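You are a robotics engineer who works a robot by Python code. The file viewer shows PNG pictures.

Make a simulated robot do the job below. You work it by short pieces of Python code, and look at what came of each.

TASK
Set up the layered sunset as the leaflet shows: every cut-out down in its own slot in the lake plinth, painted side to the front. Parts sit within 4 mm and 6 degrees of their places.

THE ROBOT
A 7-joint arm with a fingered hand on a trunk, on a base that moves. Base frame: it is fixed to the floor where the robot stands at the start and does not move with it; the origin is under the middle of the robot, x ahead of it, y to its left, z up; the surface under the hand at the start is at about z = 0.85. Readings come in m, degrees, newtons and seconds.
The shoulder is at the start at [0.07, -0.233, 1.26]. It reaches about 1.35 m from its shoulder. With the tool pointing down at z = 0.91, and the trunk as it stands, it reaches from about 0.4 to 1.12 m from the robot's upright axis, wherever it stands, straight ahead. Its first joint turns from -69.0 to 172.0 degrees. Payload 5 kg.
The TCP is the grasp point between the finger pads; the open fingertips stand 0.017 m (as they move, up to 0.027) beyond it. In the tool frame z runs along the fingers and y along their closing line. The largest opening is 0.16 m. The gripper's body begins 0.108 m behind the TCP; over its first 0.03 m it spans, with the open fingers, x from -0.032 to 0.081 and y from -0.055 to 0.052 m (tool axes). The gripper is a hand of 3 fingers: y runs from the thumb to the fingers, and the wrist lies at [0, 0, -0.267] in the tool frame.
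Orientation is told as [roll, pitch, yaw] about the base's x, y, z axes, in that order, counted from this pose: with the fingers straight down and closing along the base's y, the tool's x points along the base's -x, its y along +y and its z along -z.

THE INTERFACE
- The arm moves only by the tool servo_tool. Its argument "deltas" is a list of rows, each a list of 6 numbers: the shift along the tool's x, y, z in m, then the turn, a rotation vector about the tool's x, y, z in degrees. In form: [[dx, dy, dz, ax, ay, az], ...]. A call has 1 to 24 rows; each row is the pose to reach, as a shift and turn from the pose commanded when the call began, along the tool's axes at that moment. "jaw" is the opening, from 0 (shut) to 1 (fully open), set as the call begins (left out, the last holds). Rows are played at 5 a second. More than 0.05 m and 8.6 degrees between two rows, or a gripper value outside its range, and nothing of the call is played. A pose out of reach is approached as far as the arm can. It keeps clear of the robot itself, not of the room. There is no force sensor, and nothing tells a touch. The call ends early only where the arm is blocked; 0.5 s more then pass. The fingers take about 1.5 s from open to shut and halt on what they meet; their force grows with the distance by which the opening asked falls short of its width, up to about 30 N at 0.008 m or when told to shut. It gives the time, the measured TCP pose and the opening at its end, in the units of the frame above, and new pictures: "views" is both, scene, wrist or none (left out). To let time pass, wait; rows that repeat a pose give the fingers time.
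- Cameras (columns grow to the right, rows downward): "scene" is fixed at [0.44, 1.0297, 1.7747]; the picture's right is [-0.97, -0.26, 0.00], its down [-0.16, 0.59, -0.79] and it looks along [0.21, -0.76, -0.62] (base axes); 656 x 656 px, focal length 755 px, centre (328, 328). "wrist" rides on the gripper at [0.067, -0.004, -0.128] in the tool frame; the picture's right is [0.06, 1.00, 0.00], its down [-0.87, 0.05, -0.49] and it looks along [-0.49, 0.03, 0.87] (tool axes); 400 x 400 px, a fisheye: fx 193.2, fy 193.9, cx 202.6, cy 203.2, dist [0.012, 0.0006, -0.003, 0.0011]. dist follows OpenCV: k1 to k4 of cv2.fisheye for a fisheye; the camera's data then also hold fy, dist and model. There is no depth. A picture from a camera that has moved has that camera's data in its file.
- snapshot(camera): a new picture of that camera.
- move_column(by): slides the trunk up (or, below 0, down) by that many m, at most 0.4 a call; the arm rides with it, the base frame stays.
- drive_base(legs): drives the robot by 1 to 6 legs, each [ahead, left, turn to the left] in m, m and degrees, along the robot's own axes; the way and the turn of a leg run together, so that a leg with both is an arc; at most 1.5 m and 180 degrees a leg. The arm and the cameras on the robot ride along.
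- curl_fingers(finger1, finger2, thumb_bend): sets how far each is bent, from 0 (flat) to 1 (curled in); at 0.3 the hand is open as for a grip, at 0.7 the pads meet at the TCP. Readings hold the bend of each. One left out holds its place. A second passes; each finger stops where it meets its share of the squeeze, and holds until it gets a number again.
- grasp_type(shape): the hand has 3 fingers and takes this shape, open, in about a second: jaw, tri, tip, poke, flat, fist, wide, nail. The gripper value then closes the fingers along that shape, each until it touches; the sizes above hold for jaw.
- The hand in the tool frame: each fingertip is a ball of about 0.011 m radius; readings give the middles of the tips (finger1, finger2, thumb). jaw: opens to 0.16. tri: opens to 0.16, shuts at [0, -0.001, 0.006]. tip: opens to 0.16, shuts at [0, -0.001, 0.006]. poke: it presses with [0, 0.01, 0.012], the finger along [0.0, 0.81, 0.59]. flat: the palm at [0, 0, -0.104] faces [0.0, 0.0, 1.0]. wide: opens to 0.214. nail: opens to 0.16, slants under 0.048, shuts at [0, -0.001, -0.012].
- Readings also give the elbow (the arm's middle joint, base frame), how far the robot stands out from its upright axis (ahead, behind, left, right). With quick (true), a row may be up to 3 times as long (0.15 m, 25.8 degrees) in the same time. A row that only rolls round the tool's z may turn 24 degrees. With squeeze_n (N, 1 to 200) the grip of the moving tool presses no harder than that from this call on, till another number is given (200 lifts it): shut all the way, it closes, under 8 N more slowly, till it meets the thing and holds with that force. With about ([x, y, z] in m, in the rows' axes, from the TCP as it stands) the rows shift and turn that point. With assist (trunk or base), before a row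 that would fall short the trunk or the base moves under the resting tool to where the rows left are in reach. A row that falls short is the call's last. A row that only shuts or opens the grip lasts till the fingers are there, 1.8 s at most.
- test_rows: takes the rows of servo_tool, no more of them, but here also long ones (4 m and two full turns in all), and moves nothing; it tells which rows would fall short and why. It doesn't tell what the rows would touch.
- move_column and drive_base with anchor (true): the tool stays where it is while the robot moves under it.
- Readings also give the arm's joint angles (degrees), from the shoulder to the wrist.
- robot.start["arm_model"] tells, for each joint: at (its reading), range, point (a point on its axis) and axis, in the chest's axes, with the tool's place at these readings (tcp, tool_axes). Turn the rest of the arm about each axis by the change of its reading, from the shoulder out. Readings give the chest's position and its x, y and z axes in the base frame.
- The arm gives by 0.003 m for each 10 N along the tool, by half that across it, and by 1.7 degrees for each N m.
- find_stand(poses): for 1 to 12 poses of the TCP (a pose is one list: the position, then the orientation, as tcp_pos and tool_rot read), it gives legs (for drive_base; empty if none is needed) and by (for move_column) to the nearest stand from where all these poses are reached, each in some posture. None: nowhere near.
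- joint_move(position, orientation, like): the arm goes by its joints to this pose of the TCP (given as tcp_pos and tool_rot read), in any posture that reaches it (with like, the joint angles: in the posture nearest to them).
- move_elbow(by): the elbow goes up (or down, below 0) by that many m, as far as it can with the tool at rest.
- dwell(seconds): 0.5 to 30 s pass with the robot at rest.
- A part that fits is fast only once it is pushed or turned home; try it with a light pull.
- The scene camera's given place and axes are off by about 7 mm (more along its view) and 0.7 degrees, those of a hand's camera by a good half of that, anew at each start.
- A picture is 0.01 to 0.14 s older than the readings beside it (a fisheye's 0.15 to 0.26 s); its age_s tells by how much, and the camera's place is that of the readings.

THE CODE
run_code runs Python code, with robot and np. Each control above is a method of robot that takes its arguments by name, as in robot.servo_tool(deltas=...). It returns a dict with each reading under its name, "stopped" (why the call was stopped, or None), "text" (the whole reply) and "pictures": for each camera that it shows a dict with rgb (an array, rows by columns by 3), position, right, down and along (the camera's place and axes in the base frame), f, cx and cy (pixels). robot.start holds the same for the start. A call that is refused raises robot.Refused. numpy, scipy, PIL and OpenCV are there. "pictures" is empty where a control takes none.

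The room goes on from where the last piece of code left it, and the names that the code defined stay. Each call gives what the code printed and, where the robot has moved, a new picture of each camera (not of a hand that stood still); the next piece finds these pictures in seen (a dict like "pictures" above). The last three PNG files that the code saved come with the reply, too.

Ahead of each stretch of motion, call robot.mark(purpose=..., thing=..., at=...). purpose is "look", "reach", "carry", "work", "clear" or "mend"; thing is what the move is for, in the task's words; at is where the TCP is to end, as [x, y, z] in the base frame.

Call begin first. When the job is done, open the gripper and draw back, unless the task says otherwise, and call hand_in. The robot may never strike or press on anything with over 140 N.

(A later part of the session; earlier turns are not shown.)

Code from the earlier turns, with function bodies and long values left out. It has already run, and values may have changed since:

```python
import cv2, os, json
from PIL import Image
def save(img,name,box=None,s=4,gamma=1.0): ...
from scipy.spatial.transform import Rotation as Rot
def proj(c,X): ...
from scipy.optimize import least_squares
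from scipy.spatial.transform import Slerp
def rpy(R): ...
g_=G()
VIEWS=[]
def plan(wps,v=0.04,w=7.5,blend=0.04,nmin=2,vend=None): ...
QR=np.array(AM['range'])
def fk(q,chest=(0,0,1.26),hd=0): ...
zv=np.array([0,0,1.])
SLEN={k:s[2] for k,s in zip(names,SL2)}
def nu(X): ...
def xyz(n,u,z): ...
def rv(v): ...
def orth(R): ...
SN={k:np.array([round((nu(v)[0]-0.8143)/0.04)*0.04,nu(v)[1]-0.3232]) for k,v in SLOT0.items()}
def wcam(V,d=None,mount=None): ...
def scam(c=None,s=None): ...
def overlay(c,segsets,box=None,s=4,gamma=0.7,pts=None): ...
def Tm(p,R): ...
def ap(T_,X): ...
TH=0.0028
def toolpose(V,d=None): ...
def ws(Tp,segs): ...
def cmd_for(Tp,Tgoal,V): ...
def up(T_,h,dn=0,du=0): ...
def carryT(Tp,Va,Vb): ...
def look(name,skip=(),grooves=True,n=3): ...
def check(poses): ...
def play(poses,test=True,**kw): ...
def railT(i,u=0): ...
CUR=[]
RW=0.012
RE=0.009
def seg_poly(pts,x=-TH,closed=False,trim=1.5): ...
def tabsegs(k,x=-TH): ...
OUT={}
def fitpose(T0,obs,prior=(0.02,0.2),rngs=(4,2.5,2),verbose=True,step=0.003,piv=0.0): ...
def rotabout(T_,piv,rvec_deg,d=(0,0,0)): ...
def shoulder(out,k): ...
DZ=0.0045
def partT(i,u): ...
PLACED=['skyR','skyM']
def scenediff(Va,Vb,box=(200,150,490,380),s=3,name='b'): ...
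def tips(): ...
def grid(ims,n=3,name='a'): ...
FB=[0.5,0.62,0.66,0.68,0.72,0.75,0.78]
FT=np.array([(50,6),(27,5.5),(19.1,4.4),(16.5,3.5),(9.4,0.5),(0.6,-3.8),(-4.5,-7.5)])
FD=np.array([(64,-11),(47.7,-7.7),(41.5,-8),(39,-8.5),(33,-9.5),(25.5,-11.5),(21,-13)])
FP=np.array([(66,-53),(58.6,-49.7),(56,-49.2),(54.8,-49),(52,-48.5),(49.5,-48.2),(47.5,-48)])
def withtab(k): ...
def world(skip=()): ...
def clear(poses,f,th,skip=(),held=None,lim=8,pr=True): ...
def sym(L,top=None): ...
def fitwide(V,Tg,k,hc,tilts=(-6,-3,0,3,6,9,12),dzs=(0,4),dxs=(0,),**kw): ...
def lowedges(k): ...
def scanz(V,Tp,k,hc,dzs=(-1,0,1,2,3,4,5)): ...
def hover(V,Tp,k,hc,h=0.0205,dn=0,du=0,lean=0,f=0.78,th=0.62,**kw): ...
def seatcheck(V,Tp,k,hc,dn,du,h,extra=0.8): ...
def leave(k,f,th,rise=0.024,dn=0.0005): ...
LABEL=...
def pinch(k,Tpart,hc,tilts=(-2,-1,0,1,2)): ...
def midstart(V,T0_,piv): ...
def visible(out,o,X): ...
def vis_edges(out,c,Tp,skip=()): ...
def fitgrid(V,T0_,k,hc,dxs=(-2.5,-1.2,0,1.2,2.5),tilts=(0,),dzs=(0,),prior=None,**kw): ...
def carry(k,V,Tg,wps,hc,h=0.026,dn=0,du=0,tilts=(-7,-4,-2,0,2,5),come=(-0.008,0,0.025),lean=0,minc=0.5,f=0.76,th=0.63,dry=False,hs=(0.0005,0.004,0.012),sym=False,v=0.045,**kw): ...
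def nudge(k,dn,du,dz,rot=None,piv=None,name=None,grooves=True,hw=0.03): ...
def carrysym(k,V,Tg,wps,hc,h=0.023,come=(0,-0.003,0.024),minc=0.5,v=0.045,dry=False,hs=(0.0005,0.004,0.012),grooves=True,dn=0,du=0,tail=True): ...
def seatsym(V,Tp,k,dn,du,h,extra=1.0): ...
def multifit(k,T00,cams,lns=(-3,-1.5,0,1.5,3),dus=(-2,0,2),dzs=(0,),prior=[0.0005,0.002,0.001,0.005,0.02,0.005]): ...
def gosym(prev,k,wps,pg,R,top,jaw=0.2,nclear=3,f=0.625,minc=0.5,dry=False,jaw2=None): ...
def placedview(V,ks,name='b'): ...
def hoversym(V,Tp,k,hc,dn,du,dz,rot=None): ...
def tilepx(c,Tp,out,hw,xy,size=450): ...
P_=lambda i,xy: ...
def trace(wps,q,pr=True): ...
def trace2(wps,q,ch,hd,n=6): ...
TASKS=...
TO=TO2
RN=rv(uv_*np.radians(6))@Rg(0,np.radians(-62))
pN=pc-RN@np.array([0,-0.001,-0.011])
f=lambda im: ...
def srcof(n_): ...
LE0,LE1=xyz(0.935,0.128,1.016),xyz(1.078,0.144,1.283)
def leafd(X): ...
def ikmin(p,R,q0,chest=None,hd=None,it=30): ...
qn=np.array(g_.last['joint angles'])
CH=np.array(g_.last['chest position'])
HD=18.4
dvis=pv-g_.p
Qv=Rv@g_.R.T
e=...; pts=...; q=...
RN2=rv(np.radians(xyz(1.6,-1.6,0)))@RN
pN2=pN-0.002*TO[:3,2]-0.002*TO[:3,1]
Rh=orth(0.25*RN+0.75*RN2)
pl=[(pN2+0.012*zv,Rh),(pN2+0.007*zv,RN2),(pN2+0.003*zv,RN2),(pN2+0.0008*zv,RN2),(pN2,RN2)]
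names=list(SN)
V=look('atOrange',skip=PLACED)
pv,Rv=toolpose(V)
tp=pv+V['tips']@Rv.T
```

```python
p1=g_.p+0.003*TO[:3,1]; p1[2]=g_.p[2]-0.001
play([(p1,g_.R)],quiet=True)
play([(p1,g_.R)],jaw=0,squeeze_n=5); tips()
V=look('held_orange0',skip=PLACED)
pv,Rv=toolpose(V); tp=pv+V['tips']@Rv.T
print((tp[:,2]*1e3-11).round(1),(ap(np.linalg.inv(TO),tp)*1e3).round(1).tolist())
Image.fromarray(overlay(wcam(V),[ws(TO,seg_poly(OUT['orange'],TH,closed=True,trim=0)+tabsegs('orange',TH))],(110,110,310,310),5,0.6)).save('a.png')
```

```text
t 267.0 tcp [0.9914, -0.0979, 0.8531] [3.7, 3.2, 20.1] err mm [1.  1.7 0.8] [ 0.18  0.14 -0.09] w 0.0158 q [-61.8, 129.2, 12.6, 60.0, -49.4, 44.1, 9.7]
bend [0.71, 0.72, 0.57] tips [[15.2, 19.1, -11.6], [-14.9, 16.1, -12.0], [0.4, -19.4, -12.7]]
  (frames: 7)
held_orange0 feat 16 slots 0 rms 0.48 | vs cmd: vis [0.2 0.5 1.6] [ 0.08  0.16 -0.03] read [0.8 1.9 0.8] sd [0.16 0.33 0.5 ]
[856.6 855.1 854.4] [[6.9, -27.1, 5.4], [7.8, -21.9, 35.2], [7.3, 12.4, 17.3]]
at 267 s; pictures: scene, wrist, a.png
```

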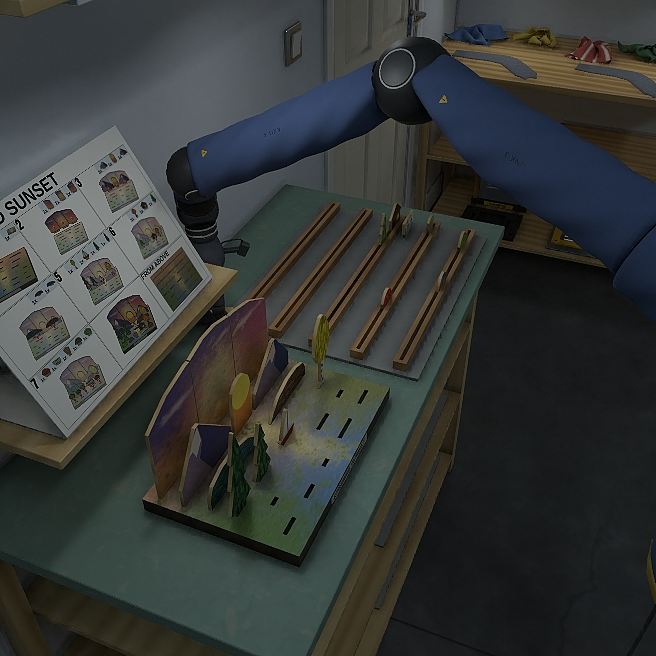

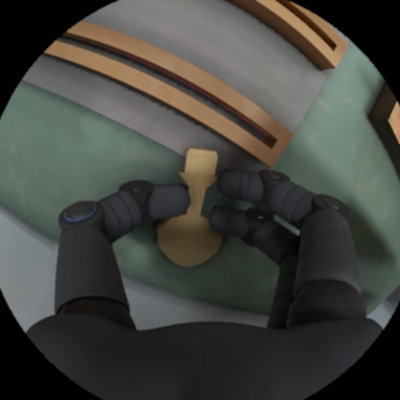

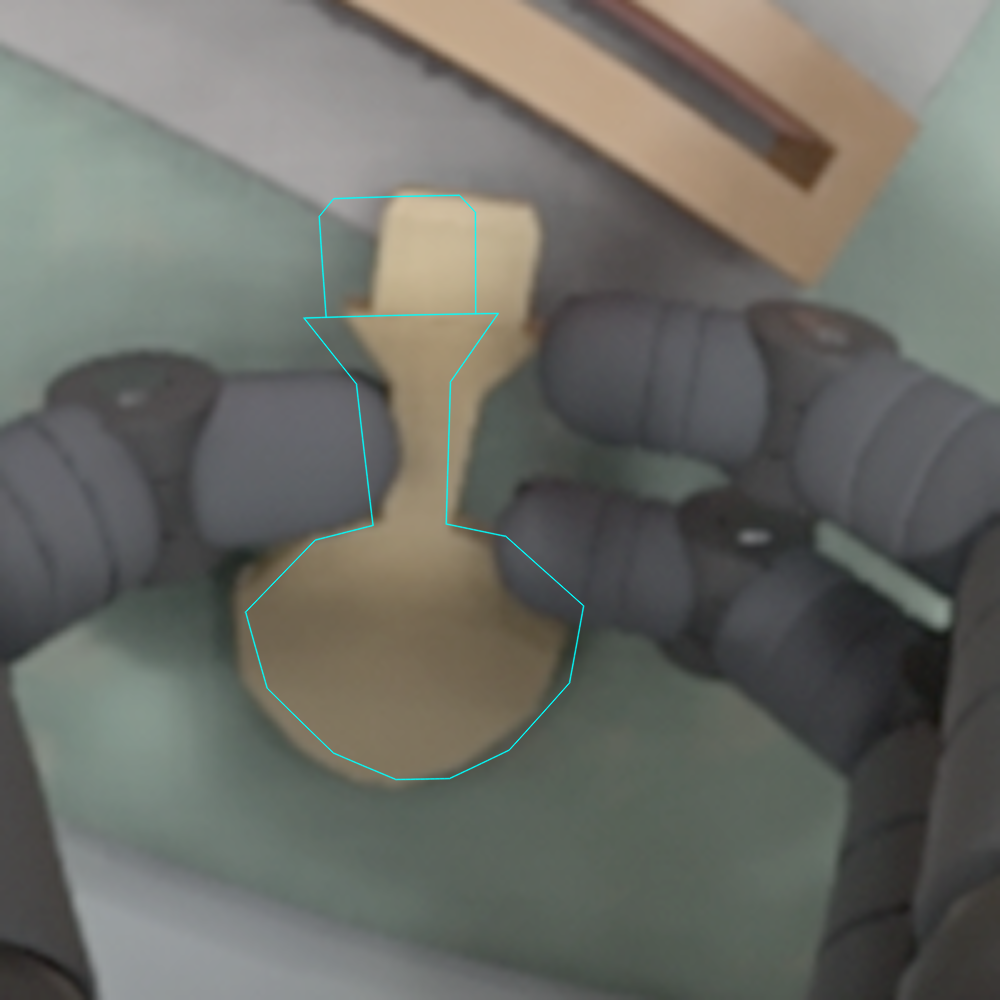

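```python
Vp=V
p0=g_.p.copy(); R=g_.R
pl=[(p0+xyz(0,0,0.004),R),(p0+xyz(0,-0.002,0.012),R),(p0+xyz(-0.001,-0.007,0.020),R),(p0+xyz(-0.003,-0.013,0.028),R),(p0+xyz(-0.005,-0.017,0.033),R)]
print(check(pl)); qn=np.array(g_.last['joint angles'])
for p,R_ in pl:
    qn,e,pts=ikmin(p,R_,qn); print(qn.round(0),round(leafd(pts[4])))
clear(pl,0.71,0.57,skip=['orange','mat'],lim=15)
robot.mark(purpose='carry',thing=LABEL['orange'],at=xyz(0.6,-0.1,0.9).tolist())
play(pl); tips()
V=look('held_orange1',skip=PLACED)
a=[cv2.resize((255*(v['wrist']['rgb'][130:290,120:280]/255.)**0.6).astype(np.uint8),None,fx=5,fy=5,interpolation=cv2.INTER_CUBIC) for v in (Vp,V)]
grid(a,2)
```

```text
(True, 'every row is in reach')
[-64. 130.  13.  58. -49.  46.  10.] 70
[-63. 130.  13.  58. -49.  46.   9.] 74
[-63. 130.  12.  58. -49.  46.   9.] 80
[-62. 130.  11.  58. -50.  47.   8.] 87
[-61. 129.  11.  58. -50.  47.   8.] 93
clear f0.71 th0.57 {'rail4': (4.1, 'f1 middle', '0/11'), 'shelf': (2.2, 'palm', '0/11')}
t 268.4 tcp [0.9834, -0.1157, 0.8854] [3.6, 3.0, 20.2] err mm [0.3 0.1 0.1] [ 0.16 -0.08  0.01] w 0.0127 q [-57.8, 128.7, 10.0, 60.8, -51.1, 45.0, 7.8]
bend [0.72, 0.73, 0.58] tips [[15.1, 18.4, -12.6], [-15.1, 15.0, -11.4], [0.0, -19.2, -13.7]]
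held_orange1 feat 31 slots 0 rms 0.48 | vs cmd: vis [ 1.6  1.6 -1.8] [ 0.13 -0.22 -0.03] read [0.3 0.1 0.1] sd [0.11 0.36 0.65]
at 268 s; pictures: scene, wrist, a.png
```

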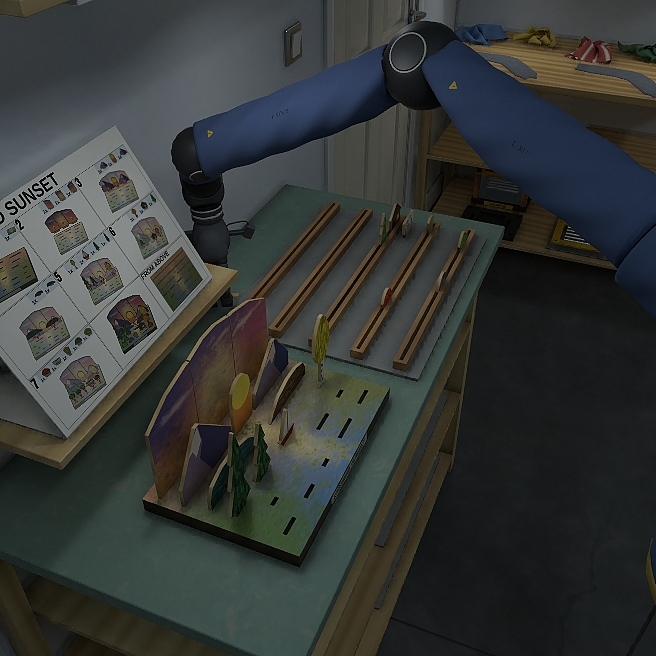

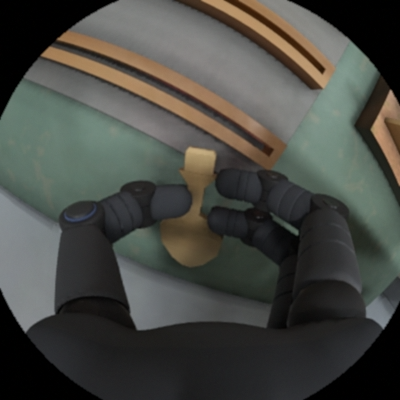

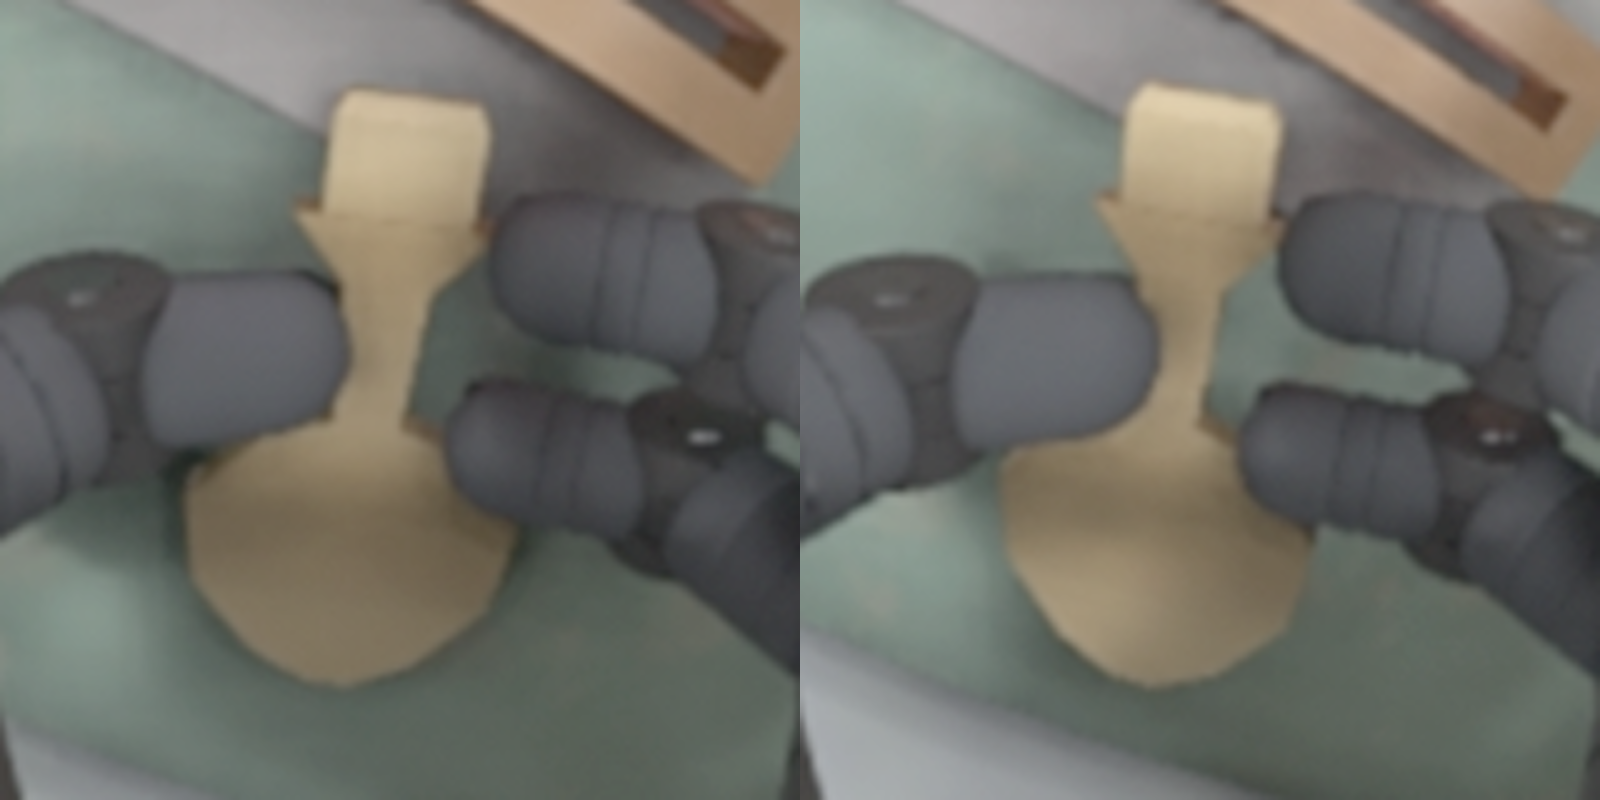

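```python
def alledges(k,c,T_):
    o=ap(np.linalg.inv(T_),c['position']); xx=-TH if o[0]<0 else TH
    return vis_edges(OUT[k],c,T_)+shoulder(OUT[k],k)
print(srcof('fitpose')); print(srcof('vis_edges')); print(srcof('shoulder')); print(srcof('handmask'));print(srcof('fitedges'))
V1_=V; V=look('held_orange2',skip=PLACED)
d=np.abs(V['wrist']['rgb'].astype(float)-V1_['wrist']['rgb']).mean(2); print(d[130:290,120:280].max(), (d>8).sum())
save(V['scene']['rgb'],'b.png',box=(180,250,280,350),s=9,gamma=0.5)
save(V['wrist']['rgb'],'a.png',box=(140,135,270,275),s=8,gamma=0.7)
```

```text
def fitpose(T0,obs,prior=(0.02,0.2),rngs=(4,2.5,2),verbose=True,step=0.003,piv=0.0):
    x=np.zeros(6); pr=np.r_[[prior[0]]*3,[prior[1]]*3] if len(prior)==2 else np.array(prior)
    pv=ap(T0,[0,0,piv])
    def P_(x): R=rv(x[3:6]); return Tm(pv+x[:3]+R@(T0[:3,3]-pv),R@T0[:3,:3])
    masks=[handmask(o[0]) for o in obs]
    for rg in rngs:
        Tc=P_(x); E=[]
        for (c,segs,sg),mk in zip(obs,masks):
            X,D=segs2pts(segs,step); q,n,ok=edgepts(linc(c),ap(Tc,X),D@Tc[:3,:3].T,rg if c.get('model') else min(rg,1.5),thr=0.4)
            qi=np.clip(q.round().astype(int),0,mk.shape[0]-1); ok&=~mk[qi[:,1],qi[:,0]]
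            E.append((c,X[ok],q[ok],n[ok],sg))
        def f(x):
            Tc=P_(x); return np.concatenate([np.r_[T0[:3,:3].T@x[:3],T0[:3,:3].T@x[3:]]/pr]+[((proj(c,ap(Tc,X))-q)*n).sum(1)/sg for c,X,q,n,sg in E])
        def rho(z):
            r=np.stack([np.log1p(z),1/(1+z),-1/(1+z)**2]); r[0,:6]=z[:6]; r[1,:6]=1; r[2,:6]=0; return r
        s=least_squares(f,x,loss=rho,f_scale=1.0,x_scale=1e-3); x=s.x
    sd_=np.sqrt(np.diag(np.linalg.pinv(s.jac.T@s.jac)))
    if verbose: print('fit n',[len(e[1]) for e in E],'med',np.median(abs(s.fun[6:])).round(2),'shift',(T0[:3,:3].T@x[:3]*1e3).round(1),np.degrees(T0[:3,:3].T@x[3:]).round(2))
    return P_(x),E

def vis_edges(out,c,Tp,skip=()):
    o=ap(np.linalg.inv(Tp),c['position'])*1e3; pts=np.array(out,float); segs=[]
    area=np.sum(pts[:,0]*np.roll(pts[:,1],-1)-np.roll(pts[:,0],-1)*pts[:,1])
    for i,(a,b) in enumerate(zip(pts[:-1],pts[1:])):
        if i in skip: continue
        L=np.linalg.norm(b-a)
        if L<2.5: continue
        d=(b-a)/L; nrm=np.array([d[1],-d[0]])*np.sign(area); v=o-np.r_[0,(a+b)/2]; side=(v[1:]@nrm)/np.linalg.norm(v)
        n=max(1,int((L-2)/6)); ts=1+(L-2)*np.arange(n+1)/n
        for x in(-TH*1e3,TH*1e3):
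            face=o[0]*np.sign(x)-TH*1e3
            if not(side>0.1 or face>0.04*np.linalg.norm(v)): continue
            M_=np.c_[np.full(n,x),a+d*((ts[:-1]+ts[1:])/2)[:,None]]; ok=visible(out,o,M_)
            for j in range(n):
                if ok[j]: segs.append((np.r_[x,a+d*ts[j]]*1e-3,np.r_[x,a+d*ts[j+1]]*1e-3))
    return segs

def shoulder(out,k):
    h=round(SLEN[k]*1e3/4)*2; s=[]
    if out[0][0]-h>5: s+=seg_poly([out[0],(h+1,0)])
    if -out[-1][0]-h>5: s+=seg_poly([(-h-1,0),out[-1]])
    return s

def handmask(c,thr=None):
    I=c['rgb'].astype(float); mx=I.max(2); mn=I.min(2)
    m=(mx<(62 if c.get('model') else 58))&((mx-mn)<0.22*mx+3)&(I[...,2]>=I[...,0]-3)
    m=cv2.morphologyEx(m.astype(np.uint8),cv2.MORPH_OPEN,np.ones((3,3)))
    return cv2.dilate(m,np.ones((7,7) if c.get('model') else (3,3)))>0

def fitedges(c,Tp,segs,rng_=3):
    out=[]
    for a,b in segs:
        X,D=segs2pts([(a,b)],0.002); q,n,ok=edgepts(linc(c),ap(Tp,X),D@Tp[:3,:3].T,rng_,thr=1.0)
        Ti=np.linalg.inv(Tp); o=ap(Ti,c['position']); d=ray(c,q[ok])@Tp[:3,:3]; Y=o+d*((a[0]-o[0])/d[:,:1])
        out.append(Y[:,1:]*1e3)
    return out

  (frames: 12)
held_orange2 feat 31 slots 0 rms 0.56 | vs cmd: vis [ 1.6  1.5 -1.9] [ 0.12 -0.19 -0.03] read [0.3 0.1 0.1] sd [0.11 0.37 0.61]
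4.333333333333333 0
at 268 s; pictures: b.png, a.png
```

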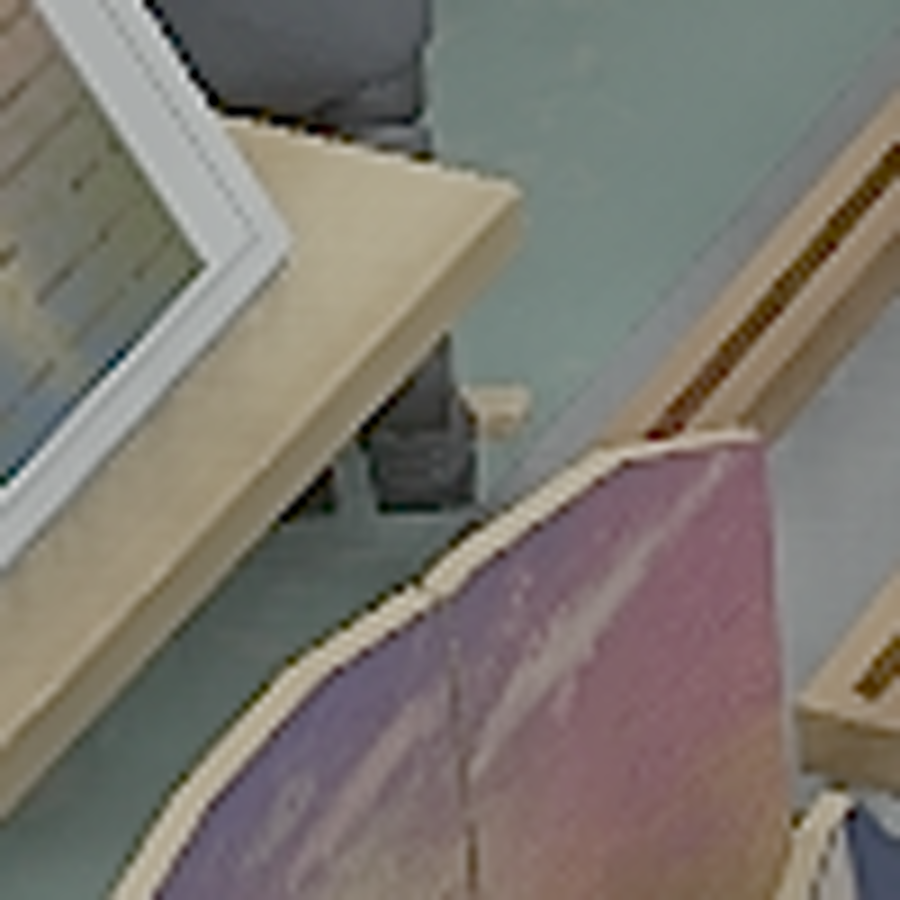

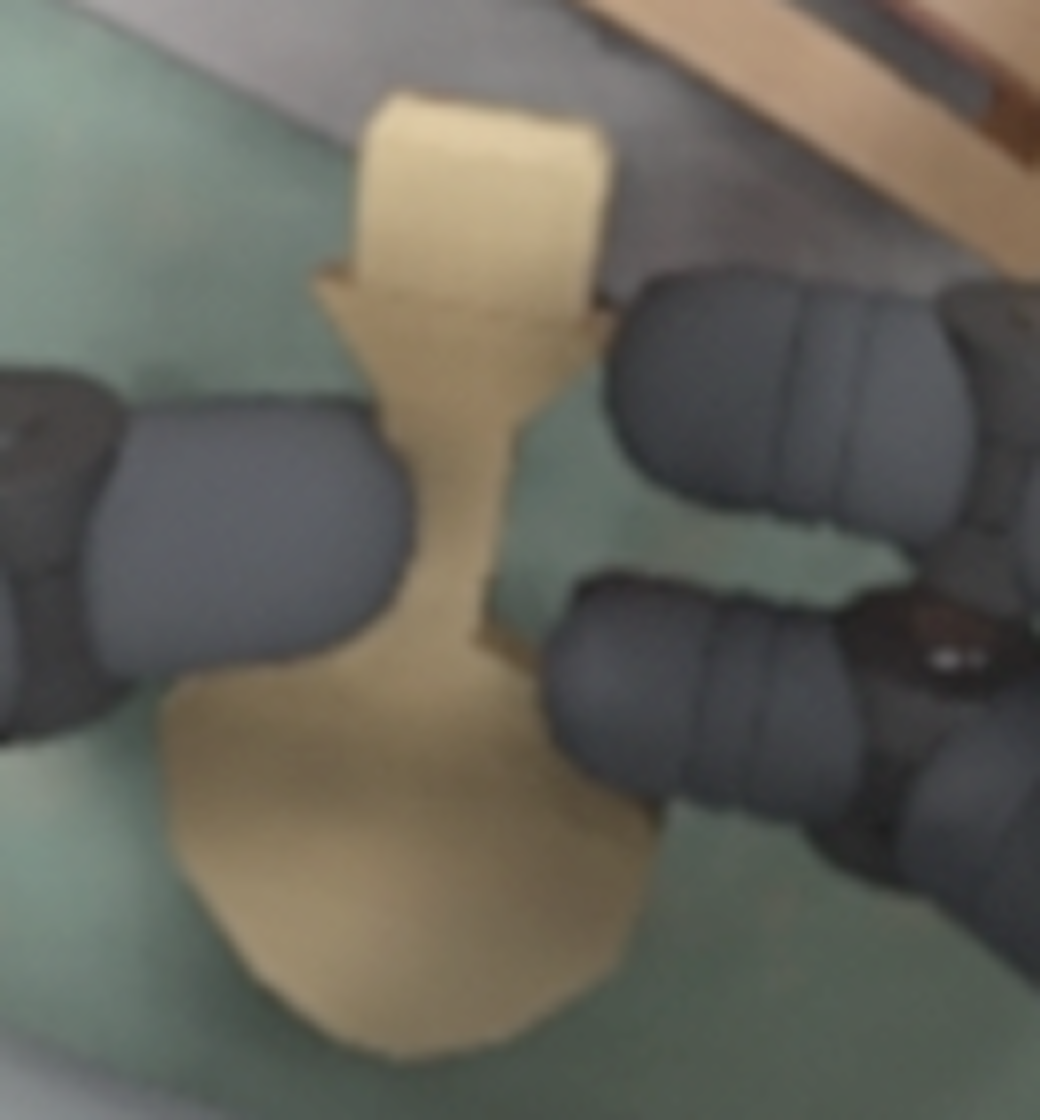

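```python
k='orange'
def tabfull(k,x):
    h=round(SLEN[k]*1e3/4)*2
    return seg_poly([(h,-1),(h,-14)],x,trim=0.5)+seg_poly([(-h,-1),(-h,-14)],x,trim=0.5)+seg_poly([(h-2,-16.3),(-h+2,-16.3)],-x,trim=0.5)
def fitany(V,T0_,k,piv,rolls=(0,),pitches=(0,),spins=(0,),dxs=(0,),dys=(0,),dzs=(0,),prior=[0.004,0.003,0.003,0.1,0.1,0.15],scene=False,rngs=(4,2.5,1.5),top=6):
    w=wcam(V); res=[]
    for a in rolls:
      for b in pitches:
        for s_ in spins:
         for dx in dxs:
          for dy in dys:
           for dz in dzs:
            T1=rotabout(T0_,piv,[s_,b,a],(dx,dy,dz)); xx=TH if ap(np.linalg.inv(T1),w['position'])[0]>0 else -TH
            obs=[(w,vis_edges(OUT[k],w,T1)+tabfull(k,xx),0.35)]
            if scene:
                s=scam(V['scene']); xs_=TH if ap(np.linalg.inv(T1),s['position'])[0]>0 else -TH
                obs.append((s,vis_edges(OUT[k],s,T1)+tabfull(k,xs_),0.45))
            T2,E=fitpose(T1,obs,prior=prior,rngs=rngs,piv=piv,verbose=False)
            cst=np.mean(np.concatenate([np.log1p((((proj(c,ap(T2,X))-q)*n).sum(1)/sg)**2) for c,X,q,n,sg in E]))
            res.append((cst,(a,b,s_,dx,dy,dz),T2,[len(e[1]) for e in E]))
    res.sort(key=lambda r:r[0]); Th=Tm(*toolpose(V))
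    for r in res[:top]:
        Hh=np.linalg.inv(Th)@r[2]; print(round(r[0],3),r[1],r[3],'o',(Hh[:3,3]*1e3).round(1),'up',Hh[:3,2].round(3),'nrm',Hh[:3,0].round(3))
    return res[0][2]
T0_=rotabout(TO,0.045,[-9,0,0],(0,0,0))
TOp=fitany(Vp,T0_,k,0.03,spins=(0,3),dys=(-1,1))
T1_=carryT(TOp,Vp,V)
TOh=fitany(V,T1_,k,0.02,rolls=(-24,-16,-8,0,8,16,24),pitches=(-5,0,5))
def drawh(V,T_,k,box=(140,135,270,275),s=7):
    w=wcam(V); xx=TH if ap(np.linalg.inv(T_),w['position'])[0]>0 else -TH
    return overlay(w,[ws(T_,seg_poly(OUT[k],xx,closed=True,trim=0)+tabsegs(k,xx)),ws(T_,tabsegs(k,-xx))],box,s,0.6)
grid([drawh(Vp,TOp,k),drawh(V,TOh,k)],2)
print((ap(np.linalg.inv(TOh)@Tm(*toolpose(V)),V['tips'])*1e3).round(1))
```

```text
0.079 (0, 0, 0, 0, -1, 0) [15] o [17.  -2.2 -4.2] up [-0.997 -0.076  0.015] nrm [-0.018  0.03  -0.999]
0.079 (0, 0, 0, 0, 1, 0) [15] o [17.  -2.2 -4.1] up [-0.997 -0.077  0.014] nrm [-0.017  0.032 -0.999]
0.08 (0, 0, 3, 0, -1, 0) [15] o [17.  -2.2 -4.2] up [-0.997 -0.076  0.016] nrm [-0.018  0.029 -0.999]
0.08 (0, 0, 3, 0, 1, 0) [15] o [17.  -2.2 -4.2] up [-0.997 -0.076  0.015] nrm [-0.017  0.031 -0.999]
0.44 (24, -5, 0, 0, 0, 0) [30] o [16.4 -3.  -0.2] up [-0.993 -0.095 -0.074] nrm [ 0.081 -0.064 -0.995]
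0.45 (-8, 5, 0, 0, 0, 0) [26] o [16.7 -3.2 -1. ] up [-0.979 -0.102 -0.176] nrm [ 0.179 -0.018 -0.984]
0.466 (8, -5, 0, 0, 0, 0) [29] o [16.7 -2.8 -1.1] up [-0.996 -0.08   0.032] nrm [-0.017 -0.176 -0.984]
0.47 (0, -5, 0, 0, 0, 0) [31] o [16.4 -2.9 -0.1] up [-0.996 -0.081  0.04 ] nrm [-0.03  -0.118 -0.993]
0.485 (8, 0, 0, 0, 0, 0) [28] o [16.7 -2.8 -1.4] up [-0.996 -0.079  0.027] nrm [-0.012 -0.193 -0.981]
0.546 (16, 0, 0, 0, 0, 0) [37] o [16.4 -3.   0.1] up [-0.996 -0.082  0.04 ] nrm [-0.03  -0.113 -0.993]
[[ 10.8 -22.3   0.2]
 [  7.4 -21.6  30.4]
 [ 13.1  13.6  18.8]]
at 268 s; pictures: a.png
```

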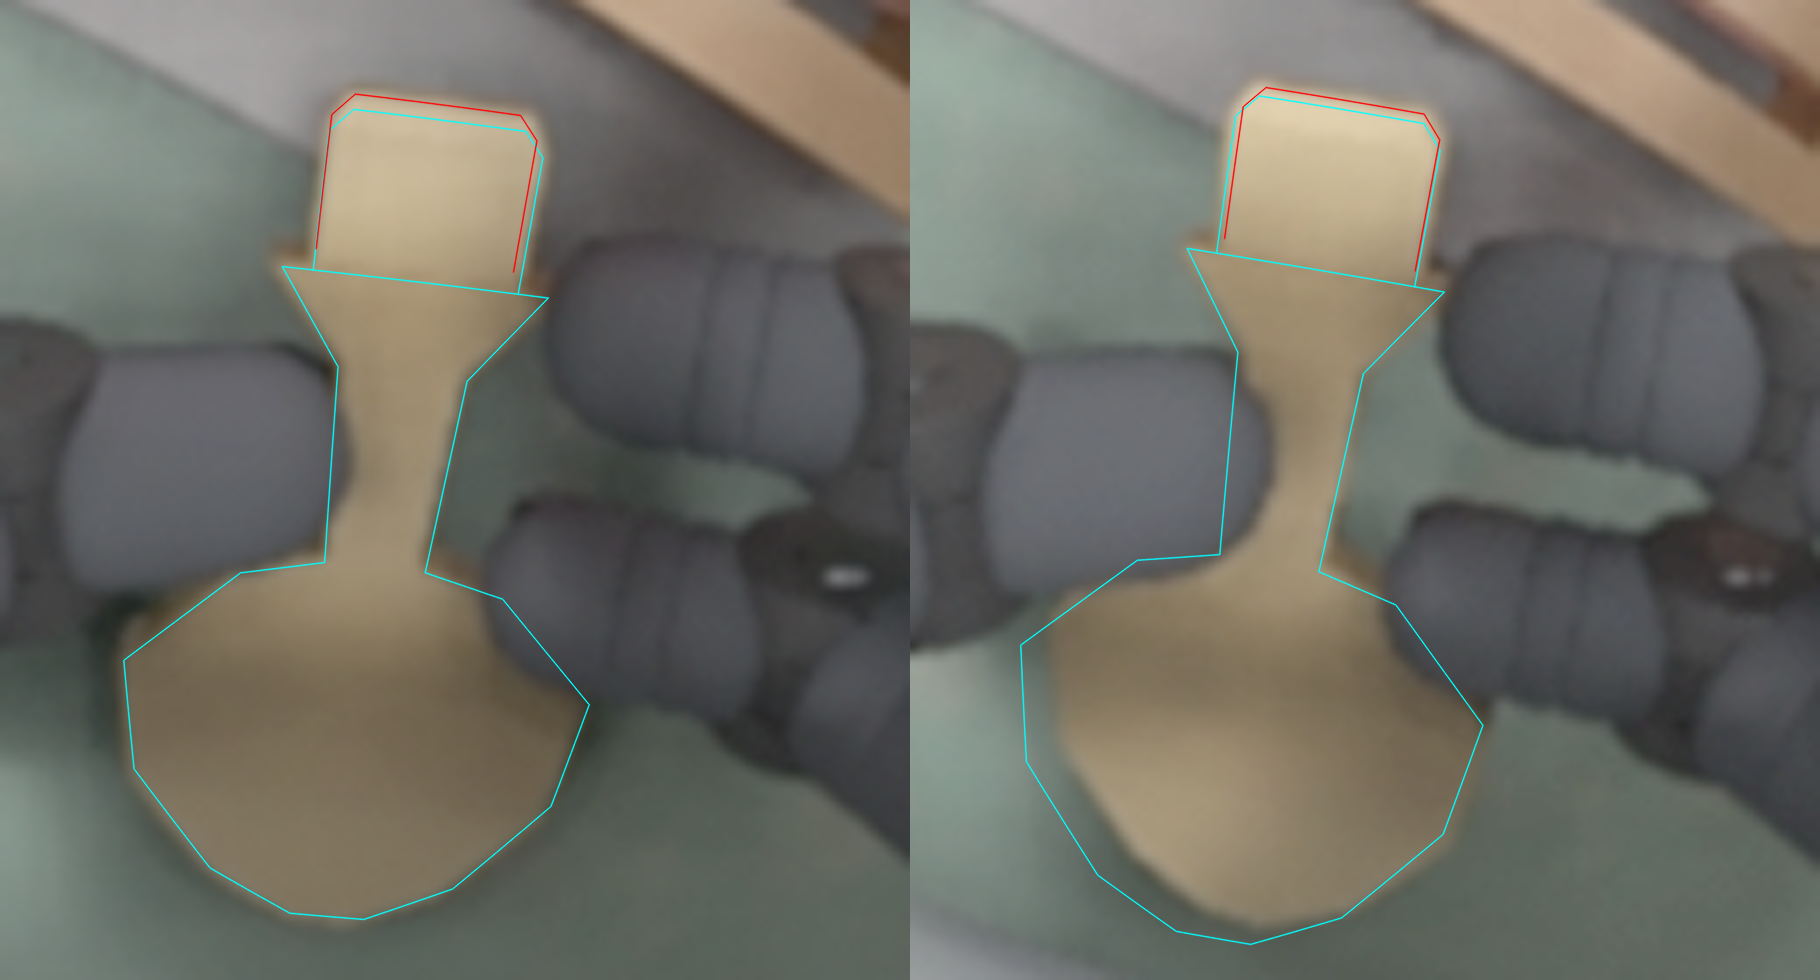

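```python
from scipy.ndimage import map_coordinates
def woodmap(c):
    I=(c['rgb'].astype(float)/255.); return I[...,0]-0.55*I[...,2]-0.45*I[...,1]
def silpts(k,c,T_,step=2.0):
    P=np.array(withtab(k),float); h=round(SLEN[k]*1e3/4)*2
    P=np.array(list(OUT[k])+[(-h,0),(-h,-14.3),(-h+2,-16.3),(h-2,-16.3),(h,-14.3),(h,0)],float)
    o=ap(np.linalg.inv(T_),c['position'])*1e3; area=np.sum(P[:,0]*np.roll(P[:,1],-1)-np.roll(P[:,0],-1)*P[:,1]); X=[];Nn=[]
    for a,b in zip(P,np.roll(P,-1,0)):
        L=np.linalg.norm(b-a)
        if L<4: continue
        d=(b-a)/L; nrm=np.array([d[1],-d[0]])*np.sign(area); v=o-np.r_[0,(a+b)/2]
        x=TH*1e3*np.sign(o[0])*(-1 if v[1:]@nrm>0 else 1); m=max(1,int((L-2)/step))
        for t in 1+(L-2)*(np.arange(m)+.5)/m: X.append(np.r_[x,a+d*t]); Nn.append(np.r_[0,d])
    return np.array(X)*1e-3,np.array(Nn),np.sign(area)
def fitsil(V,T0_,k,piv,rngs=(5,4,3,2,2),prior=[0.005,0.004,0.004,0.3,0.3,0.3],excl=None,cams=None,wm=woodmap):
    cams=cams or [wcam(V)]; x=np.zeros(6); pr=np.array(prior)
    P_=lambda x:rotabout(T0_,piv,np.degrees(x[3:]),x[:3]*1e3)
    for rg in rngs:
        Tc=P_(x); E=[]
        for c in cams:
            Wm=wm(c); X,D,sg=silpts(k,c,Tc); q0=proj(c,ap(Tc,X)); tq=proj(c,ap(Tc,X+D*1e-3))-q0; tq/=np.linalg.norm(tq,axis=1)[:,None]
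            n=np.c_[tq[:,1],-tq[:,0]]; No=np.c_[0*D[:,0],D[:,2],-D[:,1]]*sg; n*=np.sign(((proj(c,ap(Tc,X+No*1e-3))-q0)*n).sum(1))[:,None]
            r_=rg if c.get('model') else min(rg,2)
            ts=np.arange(-r_-1,r_+1.01,0.25); Q=q0[:,None]+ts[None,:,None]*n[:,None]
            pf=map_coordinates(Wm,[Q[...,1],Q[...,0]],order=3); g=-(pf[:,4:]-pf[:,:-4]); tt=ts[2:-2]
            j=g[:,1:-1].argmax(1)+1; ii=np.arange(len(j)); a,b,c_=g[ii,j-1],g[ii,j],g[ii,j+1]
            t=tt[j]+0.25*np.clip(0.5*(a-c_)/np.minimum(a-2*b+c_,-1e-9),-1,1); q=q0+t[:,None]*n
            ok=(b>0.012)&(j>1)&(j<g.shape[1]-2)
            I=c['rgb'].astype(float); qo=q+2.5*n; col=np.stack([map_coordinates(I[...,i],[qo[:,1],qo[:,0]],order=1) for i in range(3)],1)
            if excl is not None: ok&=~excl(c,qo)
            E.append((c,X[ok],q[ok],n[ok]))
        f=lambda x:np.concatenate([x/pr*0.5]+[((proj(c,ap(P_(x),X))-q)*n).sum(1)/0.4 for c,X,q,n in E])
        s=least_squares(f,x,loss='cauchy',f_scale=1.5 if rg>3 else 1.0,x_scale=1e-3); x=s.x
    return P_(x),np.mean(np.log1p(s.fun[6:]**2)),E
def tipexcl(V):
    Th=Tm(*toolpose(V)); tp=V['tips']
    def ex(c,q):
        m=np.zeros(len(q),bool)
        for t in tp:
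            for s_ in (0,0.006,0.012,0.018,0.024):
                X=ap(Th,t+np.array([0,np.sign(t[1])*s_,-0.25*s_])); r=0.0122/np.linalg.norm(X-c['position'])*c['f']
                m|=np.linalg.norm(q-proj(c,X),axis=1)<r
        return m
    return ex
def bestsil(V,T0_,k,piv,rolls=(0,),pitches=(0,),top=4,**kw):
    res=[]
    for a in rolls:
        for b in pitches:
            T2,c_,E=fitsil(V,rotabout(T0_,piv,[0,b,a]),k,piv,excl=tipexcl(V),**kw); res.append((c_,a,b,T2,E))
    res.sort(key=lambda r:r[0]); Th=Tm(*toolpose(V))
    for r in res[:top]:
        Hh=np.linalg.inv(Th)@r[3]; print(round(r[0],3),r[1:3],[len(e[1]) for e in r[4]],'o',(Hh[:3,3]*1e3).round(1),'up',Hh[:3,2].round(3),'nrm',Hh[:3,0].round(3))
    print('tips in part',(ap(np.linalg.inv(res[0][3])@Th,V['tips'])*1e3).round(1).tolist())
    return res[0][3],res[0][4]
TOp,Ep=bestsil(Vp,TOp,k,0.02,rolls=(-8,0,8))
TOh,Eh=bestsil(V,carryT(TOp,Vp,V),k,0.02,rolls=(-24,-16,-8,0,8,16,24),pitches=(-5,0,5))
def drawh(V,T_,k,E=None,box=(140,135,270,275),s=7):
    w=wcam(V); xx=TH if ap(np.linalg.inv(T_),w['position'])[0]>0 else -TH
    return overlay(w,[ws(T_,seg_poly(OUT[k],xx,closed=True,trim=0)+tabsegs(k,xx)),ws(T_,tabsegs(k,-xx))],box,s,0.6,pts=None if E is None else E[0][2])
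grid([drawh(Vp,TOp,k,Ep),drawh(V,TOh,k,Eh)],2)
```

```text
0.433 (0, 0) [82] o [18.2 -2.5 -6.3] up [-0.996 -0.082  0.02 ] nrm [-0.023  0.027 -0.999]
0.433 (-8, 0) [82] o [18.2 -2.5 -6.3] up [-0.996 -0.082  0.02 ] nrm [-0.023  0.027 -0.999]
0.433 (8, 0) [82] o [18.2 -2.5 -6.3] up [-0.996 -0.082  0.02 ] nrm [-0.022  0.027 -0.999]
tips in part [[5.9, -21.6, 1.2], [6.9, -21.1, 31.4], [6.3, 15.6, 19.0]]
0.581 (-16, -5) [80] o [17.8 -3.  -3.1] up [-0.998 -0.067 -0.002] nrm [ 0.02  -0.27  -0.963]
0.582 (-16, 0) [80] o [17.8 -3.  -3.1] up [-0.998 -0.067 -0.002] nrm [ 0.02  -0.27  -0.963]
0.583 (-24, 0) [80] o [17.8 -3.  -3.1] up [-0.998 -0.067 -0.002] nrm [ 0.02  -0.27  -0.963]
0.583 (-8, -5) [80] o [17.8 -3.  -3.1] up [-0.998 -0.067 -0.002] nrm [ 0.02  -0.27  -0.963]
tips in part [[3.3, -23.3, 1.3], [2.4, -21.6, 31.7], [14.2, 11.6, 18.9]]
at 268 s; pictures: a.png
```

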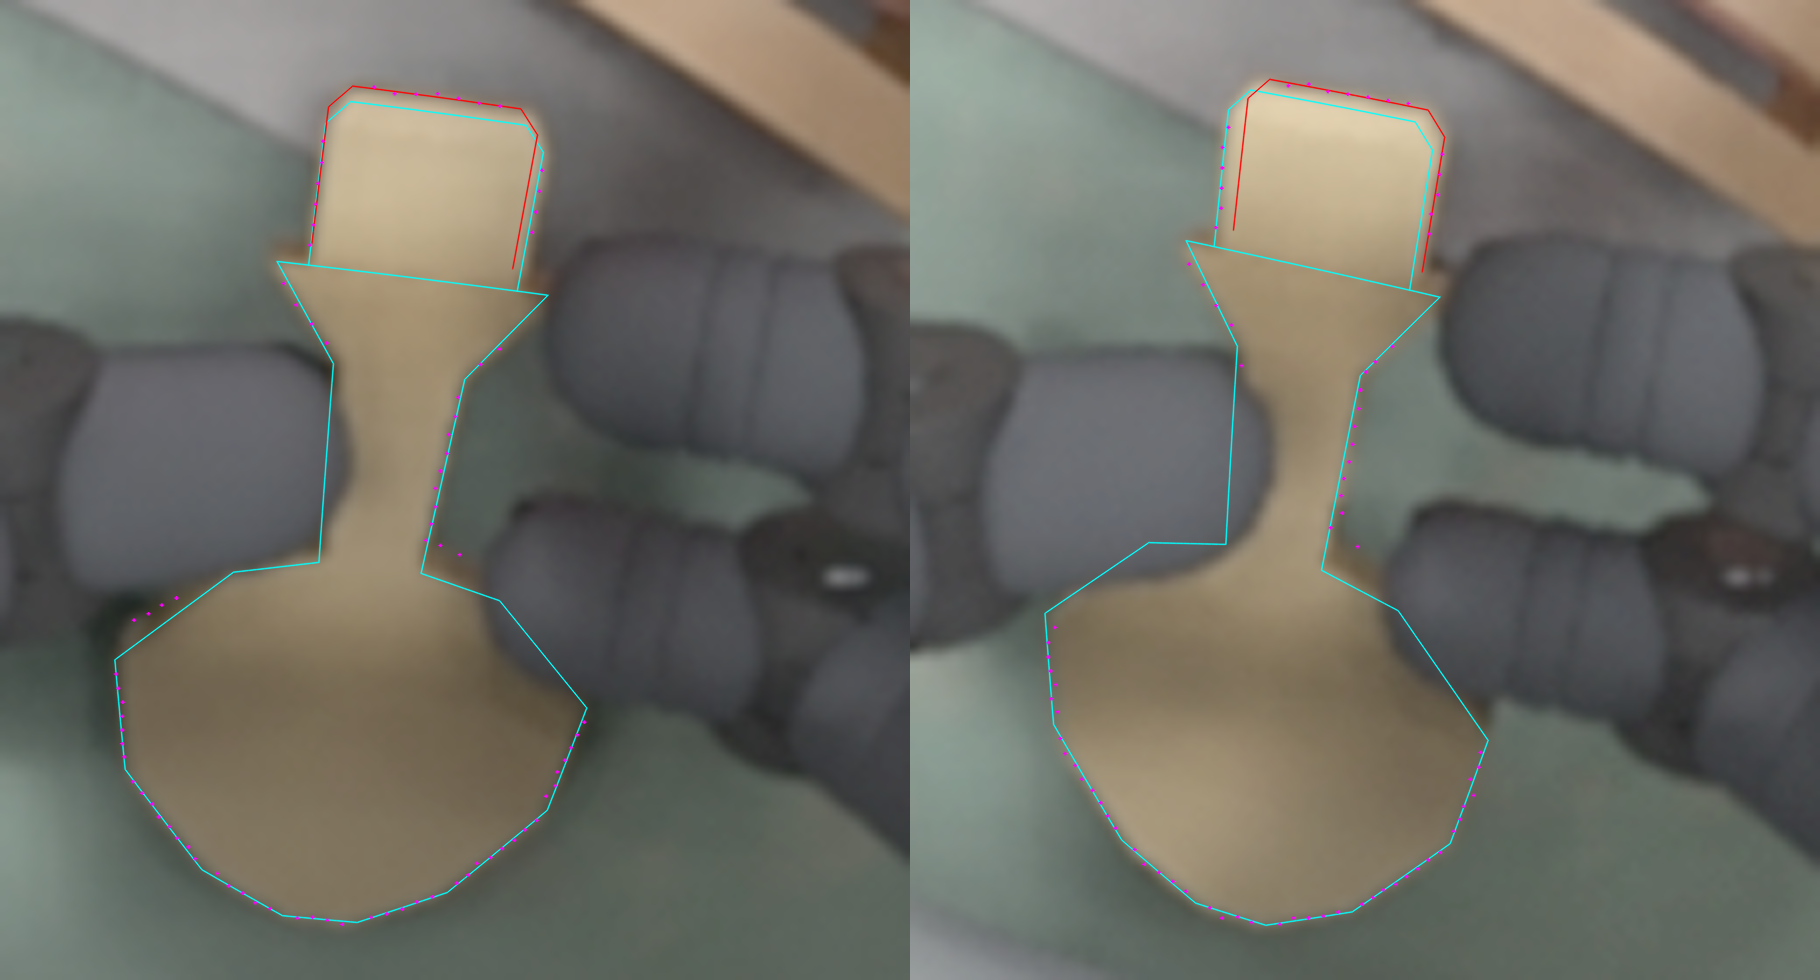

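```python
HO=np.linalg.inv(Tm(*toolpose(V)))@TOh
print({k_:[( (nu(p)*1e3).round(0).tolist(),np.round(rpy(R),0).tolist()) for p,R in v] for k_,v in TASKS.items()} if isinstance(TASKS,dict) else [(type(t),len(t)) for t in TASKS])
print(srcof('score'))
def standpose(u,h=0.0):
    Tg_=up(partT(0,u),0.0025+h)@Tm([0,0,0],rv(zv*np.pi))
    Th=Tg_@np.linalg.inv(HO); return Th[:3,3],Th[:3,:3],Tg_
p,R,Tg_=standpose(-0.05); print(nu(p)*1e3,nu(R.T).round(2), DZ, nu(Tg_[:3,3])*1e3)
```

```text
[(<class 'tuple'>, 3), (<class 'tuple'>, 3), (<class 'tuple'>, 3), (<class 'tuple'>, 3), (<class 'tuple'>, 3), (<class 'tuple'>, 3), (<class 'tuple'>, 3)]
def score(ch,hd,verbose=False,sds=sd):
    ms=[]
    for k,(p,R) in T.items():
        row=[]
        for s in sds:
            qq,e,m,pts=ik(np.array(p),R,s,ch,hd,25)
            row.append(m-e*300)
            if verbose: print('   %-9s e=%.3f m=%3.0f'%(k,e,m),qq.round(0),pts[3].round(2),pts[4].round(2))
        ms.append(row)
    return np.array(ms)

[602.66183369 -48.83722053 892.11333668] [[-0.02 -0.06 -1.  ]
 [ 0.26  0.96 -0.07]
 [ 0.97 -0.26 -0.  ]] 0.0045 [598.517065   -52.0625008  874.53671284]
at 268 s; pictures: none, as the robot has not moved
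```

```python
print(FB,FT,FD,FP,RW,RE)
print([(np.round(b,2).tolist(),(np.array(t)*1e3).round(1).tolist()) for b,t in CUR[:14]])
def layT(i,u,dn=0,h=0):
    T_=railT(i,u); A=T_[:3,:3]; return Tm(T_[:3,3]+dn*A[:,0]+(TH+h)*zv,np.c_[A[:,2],A[:,0],A[:,1]])
TLAY=layT(3,-0.055,-0.003); print(np.linalg.det(TLAY[:3,:3]),nu(TLAY[:3,3])*1e3)
pe,Re=cmd_for(TOh,up(TLAY,0.012),V); print(nu(pe)*1e3,nu(Re.T).round(2))
Rm=Slerp([0,1],Rot.from_matrix([g_.R,Re]))
wps=[(xyz(0.965,-0.012,0.915),Rm(0.12).as_matrix()),(pe+xyz(0.01,0,0.022),Rm(0.92).as_matrix()),(pe,Re)]
pl=plan(wps,v=0.03,w=7,blend=0.02)+[(pe-0.001*zv,Re)]
print(len(pl),check(pl)); qn=np.array(g_.last['joint angles'])
for p,R_ in pl:
    qn,e,pts=ikmin(p,R_,qn); print((nu(p)*1e3).round(0),qn.round(0),round(leafd(pts[4])),(nu(pts[4])*1e3).round(0))
clear([(g_.p,g_.R)]+pl,0.72,0.60,skip=['orange'],held=(k,HO),lim=20)
```

```text
[0.5, 0.62, 0.66, 0.68, 0.72, 0.75, 0.78] [[50.   6. ]
 [27.   5.5]
 [19.1  4.4]
 [16.5  3.5]
 [ 9.4  0.5]
 [ 0.6 -3.8]
 [-4.5 -7.5]] [[ 64.  -11. ]
 [ 47.7  -7.7]
 [ 41.5  -8. ]
 [ 39.   -8.5]
 [ 33.   -9.5]
 [ 25.5 -11.5]
 [ 21.  -13. ]] [[ 66.  -53. ]
 [ 58.6 -49.7]
 [ 56.  -49.2]
 [ 54.8 -49. ]
 [ 52.  -48.5]
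 [ 49.5 -48.2]
 [ 47.5 -48. ]] 0.012 0.009
[([0.69, 0.69, 0.53], [[14.8, 15.7, 2.7], [-15.0, 16.1, 2.3], [0.1, -51.8, 7.3]]), ([0.62, 0.68, 0.61], [[15.2, 26.2, 5.6], [-14.9, 17.5, 0.5], [-0.3, -62.4, 13.0]]), ([0.75, 0.75, 0.63], [[14.8, 0.2, -4.2], [-15.4, 1.3, -4.9], [-0.4, -25.3, 5.0]]), ([0.72, 0.72, 0.6], [[15.8, 9.3, 0.7], [-15.1, 9.5, 0.5], [0.5, -32.7, 5.4]]), ([0.76, 0.75, 0.62], [[14.5, -2.3, -1.1], [-15.1, -1.8, -1.8], [-0.1, -27.3, 5.3]]), ([0.67, 0.67, 0.61], [[14.4, 18.1, 4.8], [-14.8, 17.8, 4.8], [0.0, -30.4, 5.3]]), ([0.76, 0.76, 0.63], [[15.2, -1.1, -5.1], [-15.8, -0.7, -3.9], [0.2, -27.2, 5.3]]), ([0.68, 0.68, 0.6], [[15.0, 17.0, 3.9], [-14.8, 16.7, 2.8], [0.5, -32.9, 5.4]]), ([0.75, 0.75, 0.63], [[14.7, 0.6, -3.7], [-15.4, 0.9, -2.8], [0.1, -26.0, 5.4]]), ([0.66, 0.66, 0.61], [[14.8, 19.1, 3.7], [-15.1, 19.1, 5.0], [-0.2, -29.7, 5.3]]), ([0.75, 0.75, 0.63], [[14.5, 0.7, -2.4], [-15.3, 0.9, -4.4], [0.8, -26.3, 5.0]]), ([0.7, 0.7, 0.6], [[15.3, 13.6, 1.3], [-15.4, 12.3, 1.1], [0.0, -35.6, 6.4]]), ([0.64, 0.76, 0.63], [[14.5, 22.6, 7.4], [-15.6, -0.4, -5.0], [-0.5, -26.3, 5.0]]), ([0.68, 0.78, 0.63], [[15.2, 14.2, 4.5], [-14.8, -2.9, -8.7], [-0.7, -26.3, 5.9]])]
1.0000000000000007 [850.47059815 -54.00516111 879.33671284]
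[845.50416138 -37.98239334 889.06230186] [[ 0.08 -1.    0.02]
 [-0.96 -0.08 -0.27]
 [ 0.27 -0.   -0.96]]
13 (True, 'every row is in reach')
[984.  14. 892.] [-59. 129.   9.  60. -50.  46.   6.] 105 [ 967.   61. 1228.]
[971.  -3. 907.] [-54. 127.   7.  64. -50.  43.   2.] 132 [ 950.   47. 1244.]
[956. -14. 915.] [-49. 126.   4.  69. -49.  39.  -4.] 159 [ 926.   36. 1255.]
[942. -18. 914.] [-45. 125.   1.  74. -48.  34.  -8.] 178 [ 902.   32. 1257.]
[928. -21. 914.] [-40. 124.  -2.  78. -46.  30. -13.] 198 [ 879.   27. 1258.]
[914. -24. 913.] [-36. 123.  -5.  82. -45.  26. -19.] 219 [ 855.   21. 1259.]
[901. -27. 913.] [-32. 122.  -9.  86. -43.  23. -24.] 240 [ 831.   14. 1259.]
[887. -31. 912.] [-27. 121. -13.  90. -41.  20. -30.] 262 [ 807.    6. 1258.]
[873. -34. 912.] [-23. 121. -17.  93. -38.  17. -36.] 284 [ 783.   -3. 1257.]
[860. -37. 910.] [-19. 120. -21.  96. -36.  14. -42.] 305 [ 759.  -13. 1253.]
[849. -38. 898.] [-17. 120. -24.  98. -33.  12. -47.] 316 [ 742.  -21. 1240.]
[846. -38. 889.] [-16. 119. -25.  99. -31.  11. -49.] 319 [ 736.  -24. 1231.]
[846. -38. 888.] [-17. 119. -25.  99. -31.  11. -49.] 318 [ 736.  -24. 1230.]
clear f0.72 th0.60 {'rail2': (18.1, 'f2 middle', '53/53'), 'rail3': (-1.6, 'f1 distal', '53/53'), 'rail4': (11.7, 'f1 distal', '1/53'), 'mat': (11.2, 'th distal', '0/53'), 'shelf': (18.6, 'palm', '0/53')}
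at 268 s; pictures: scene, wrist
```

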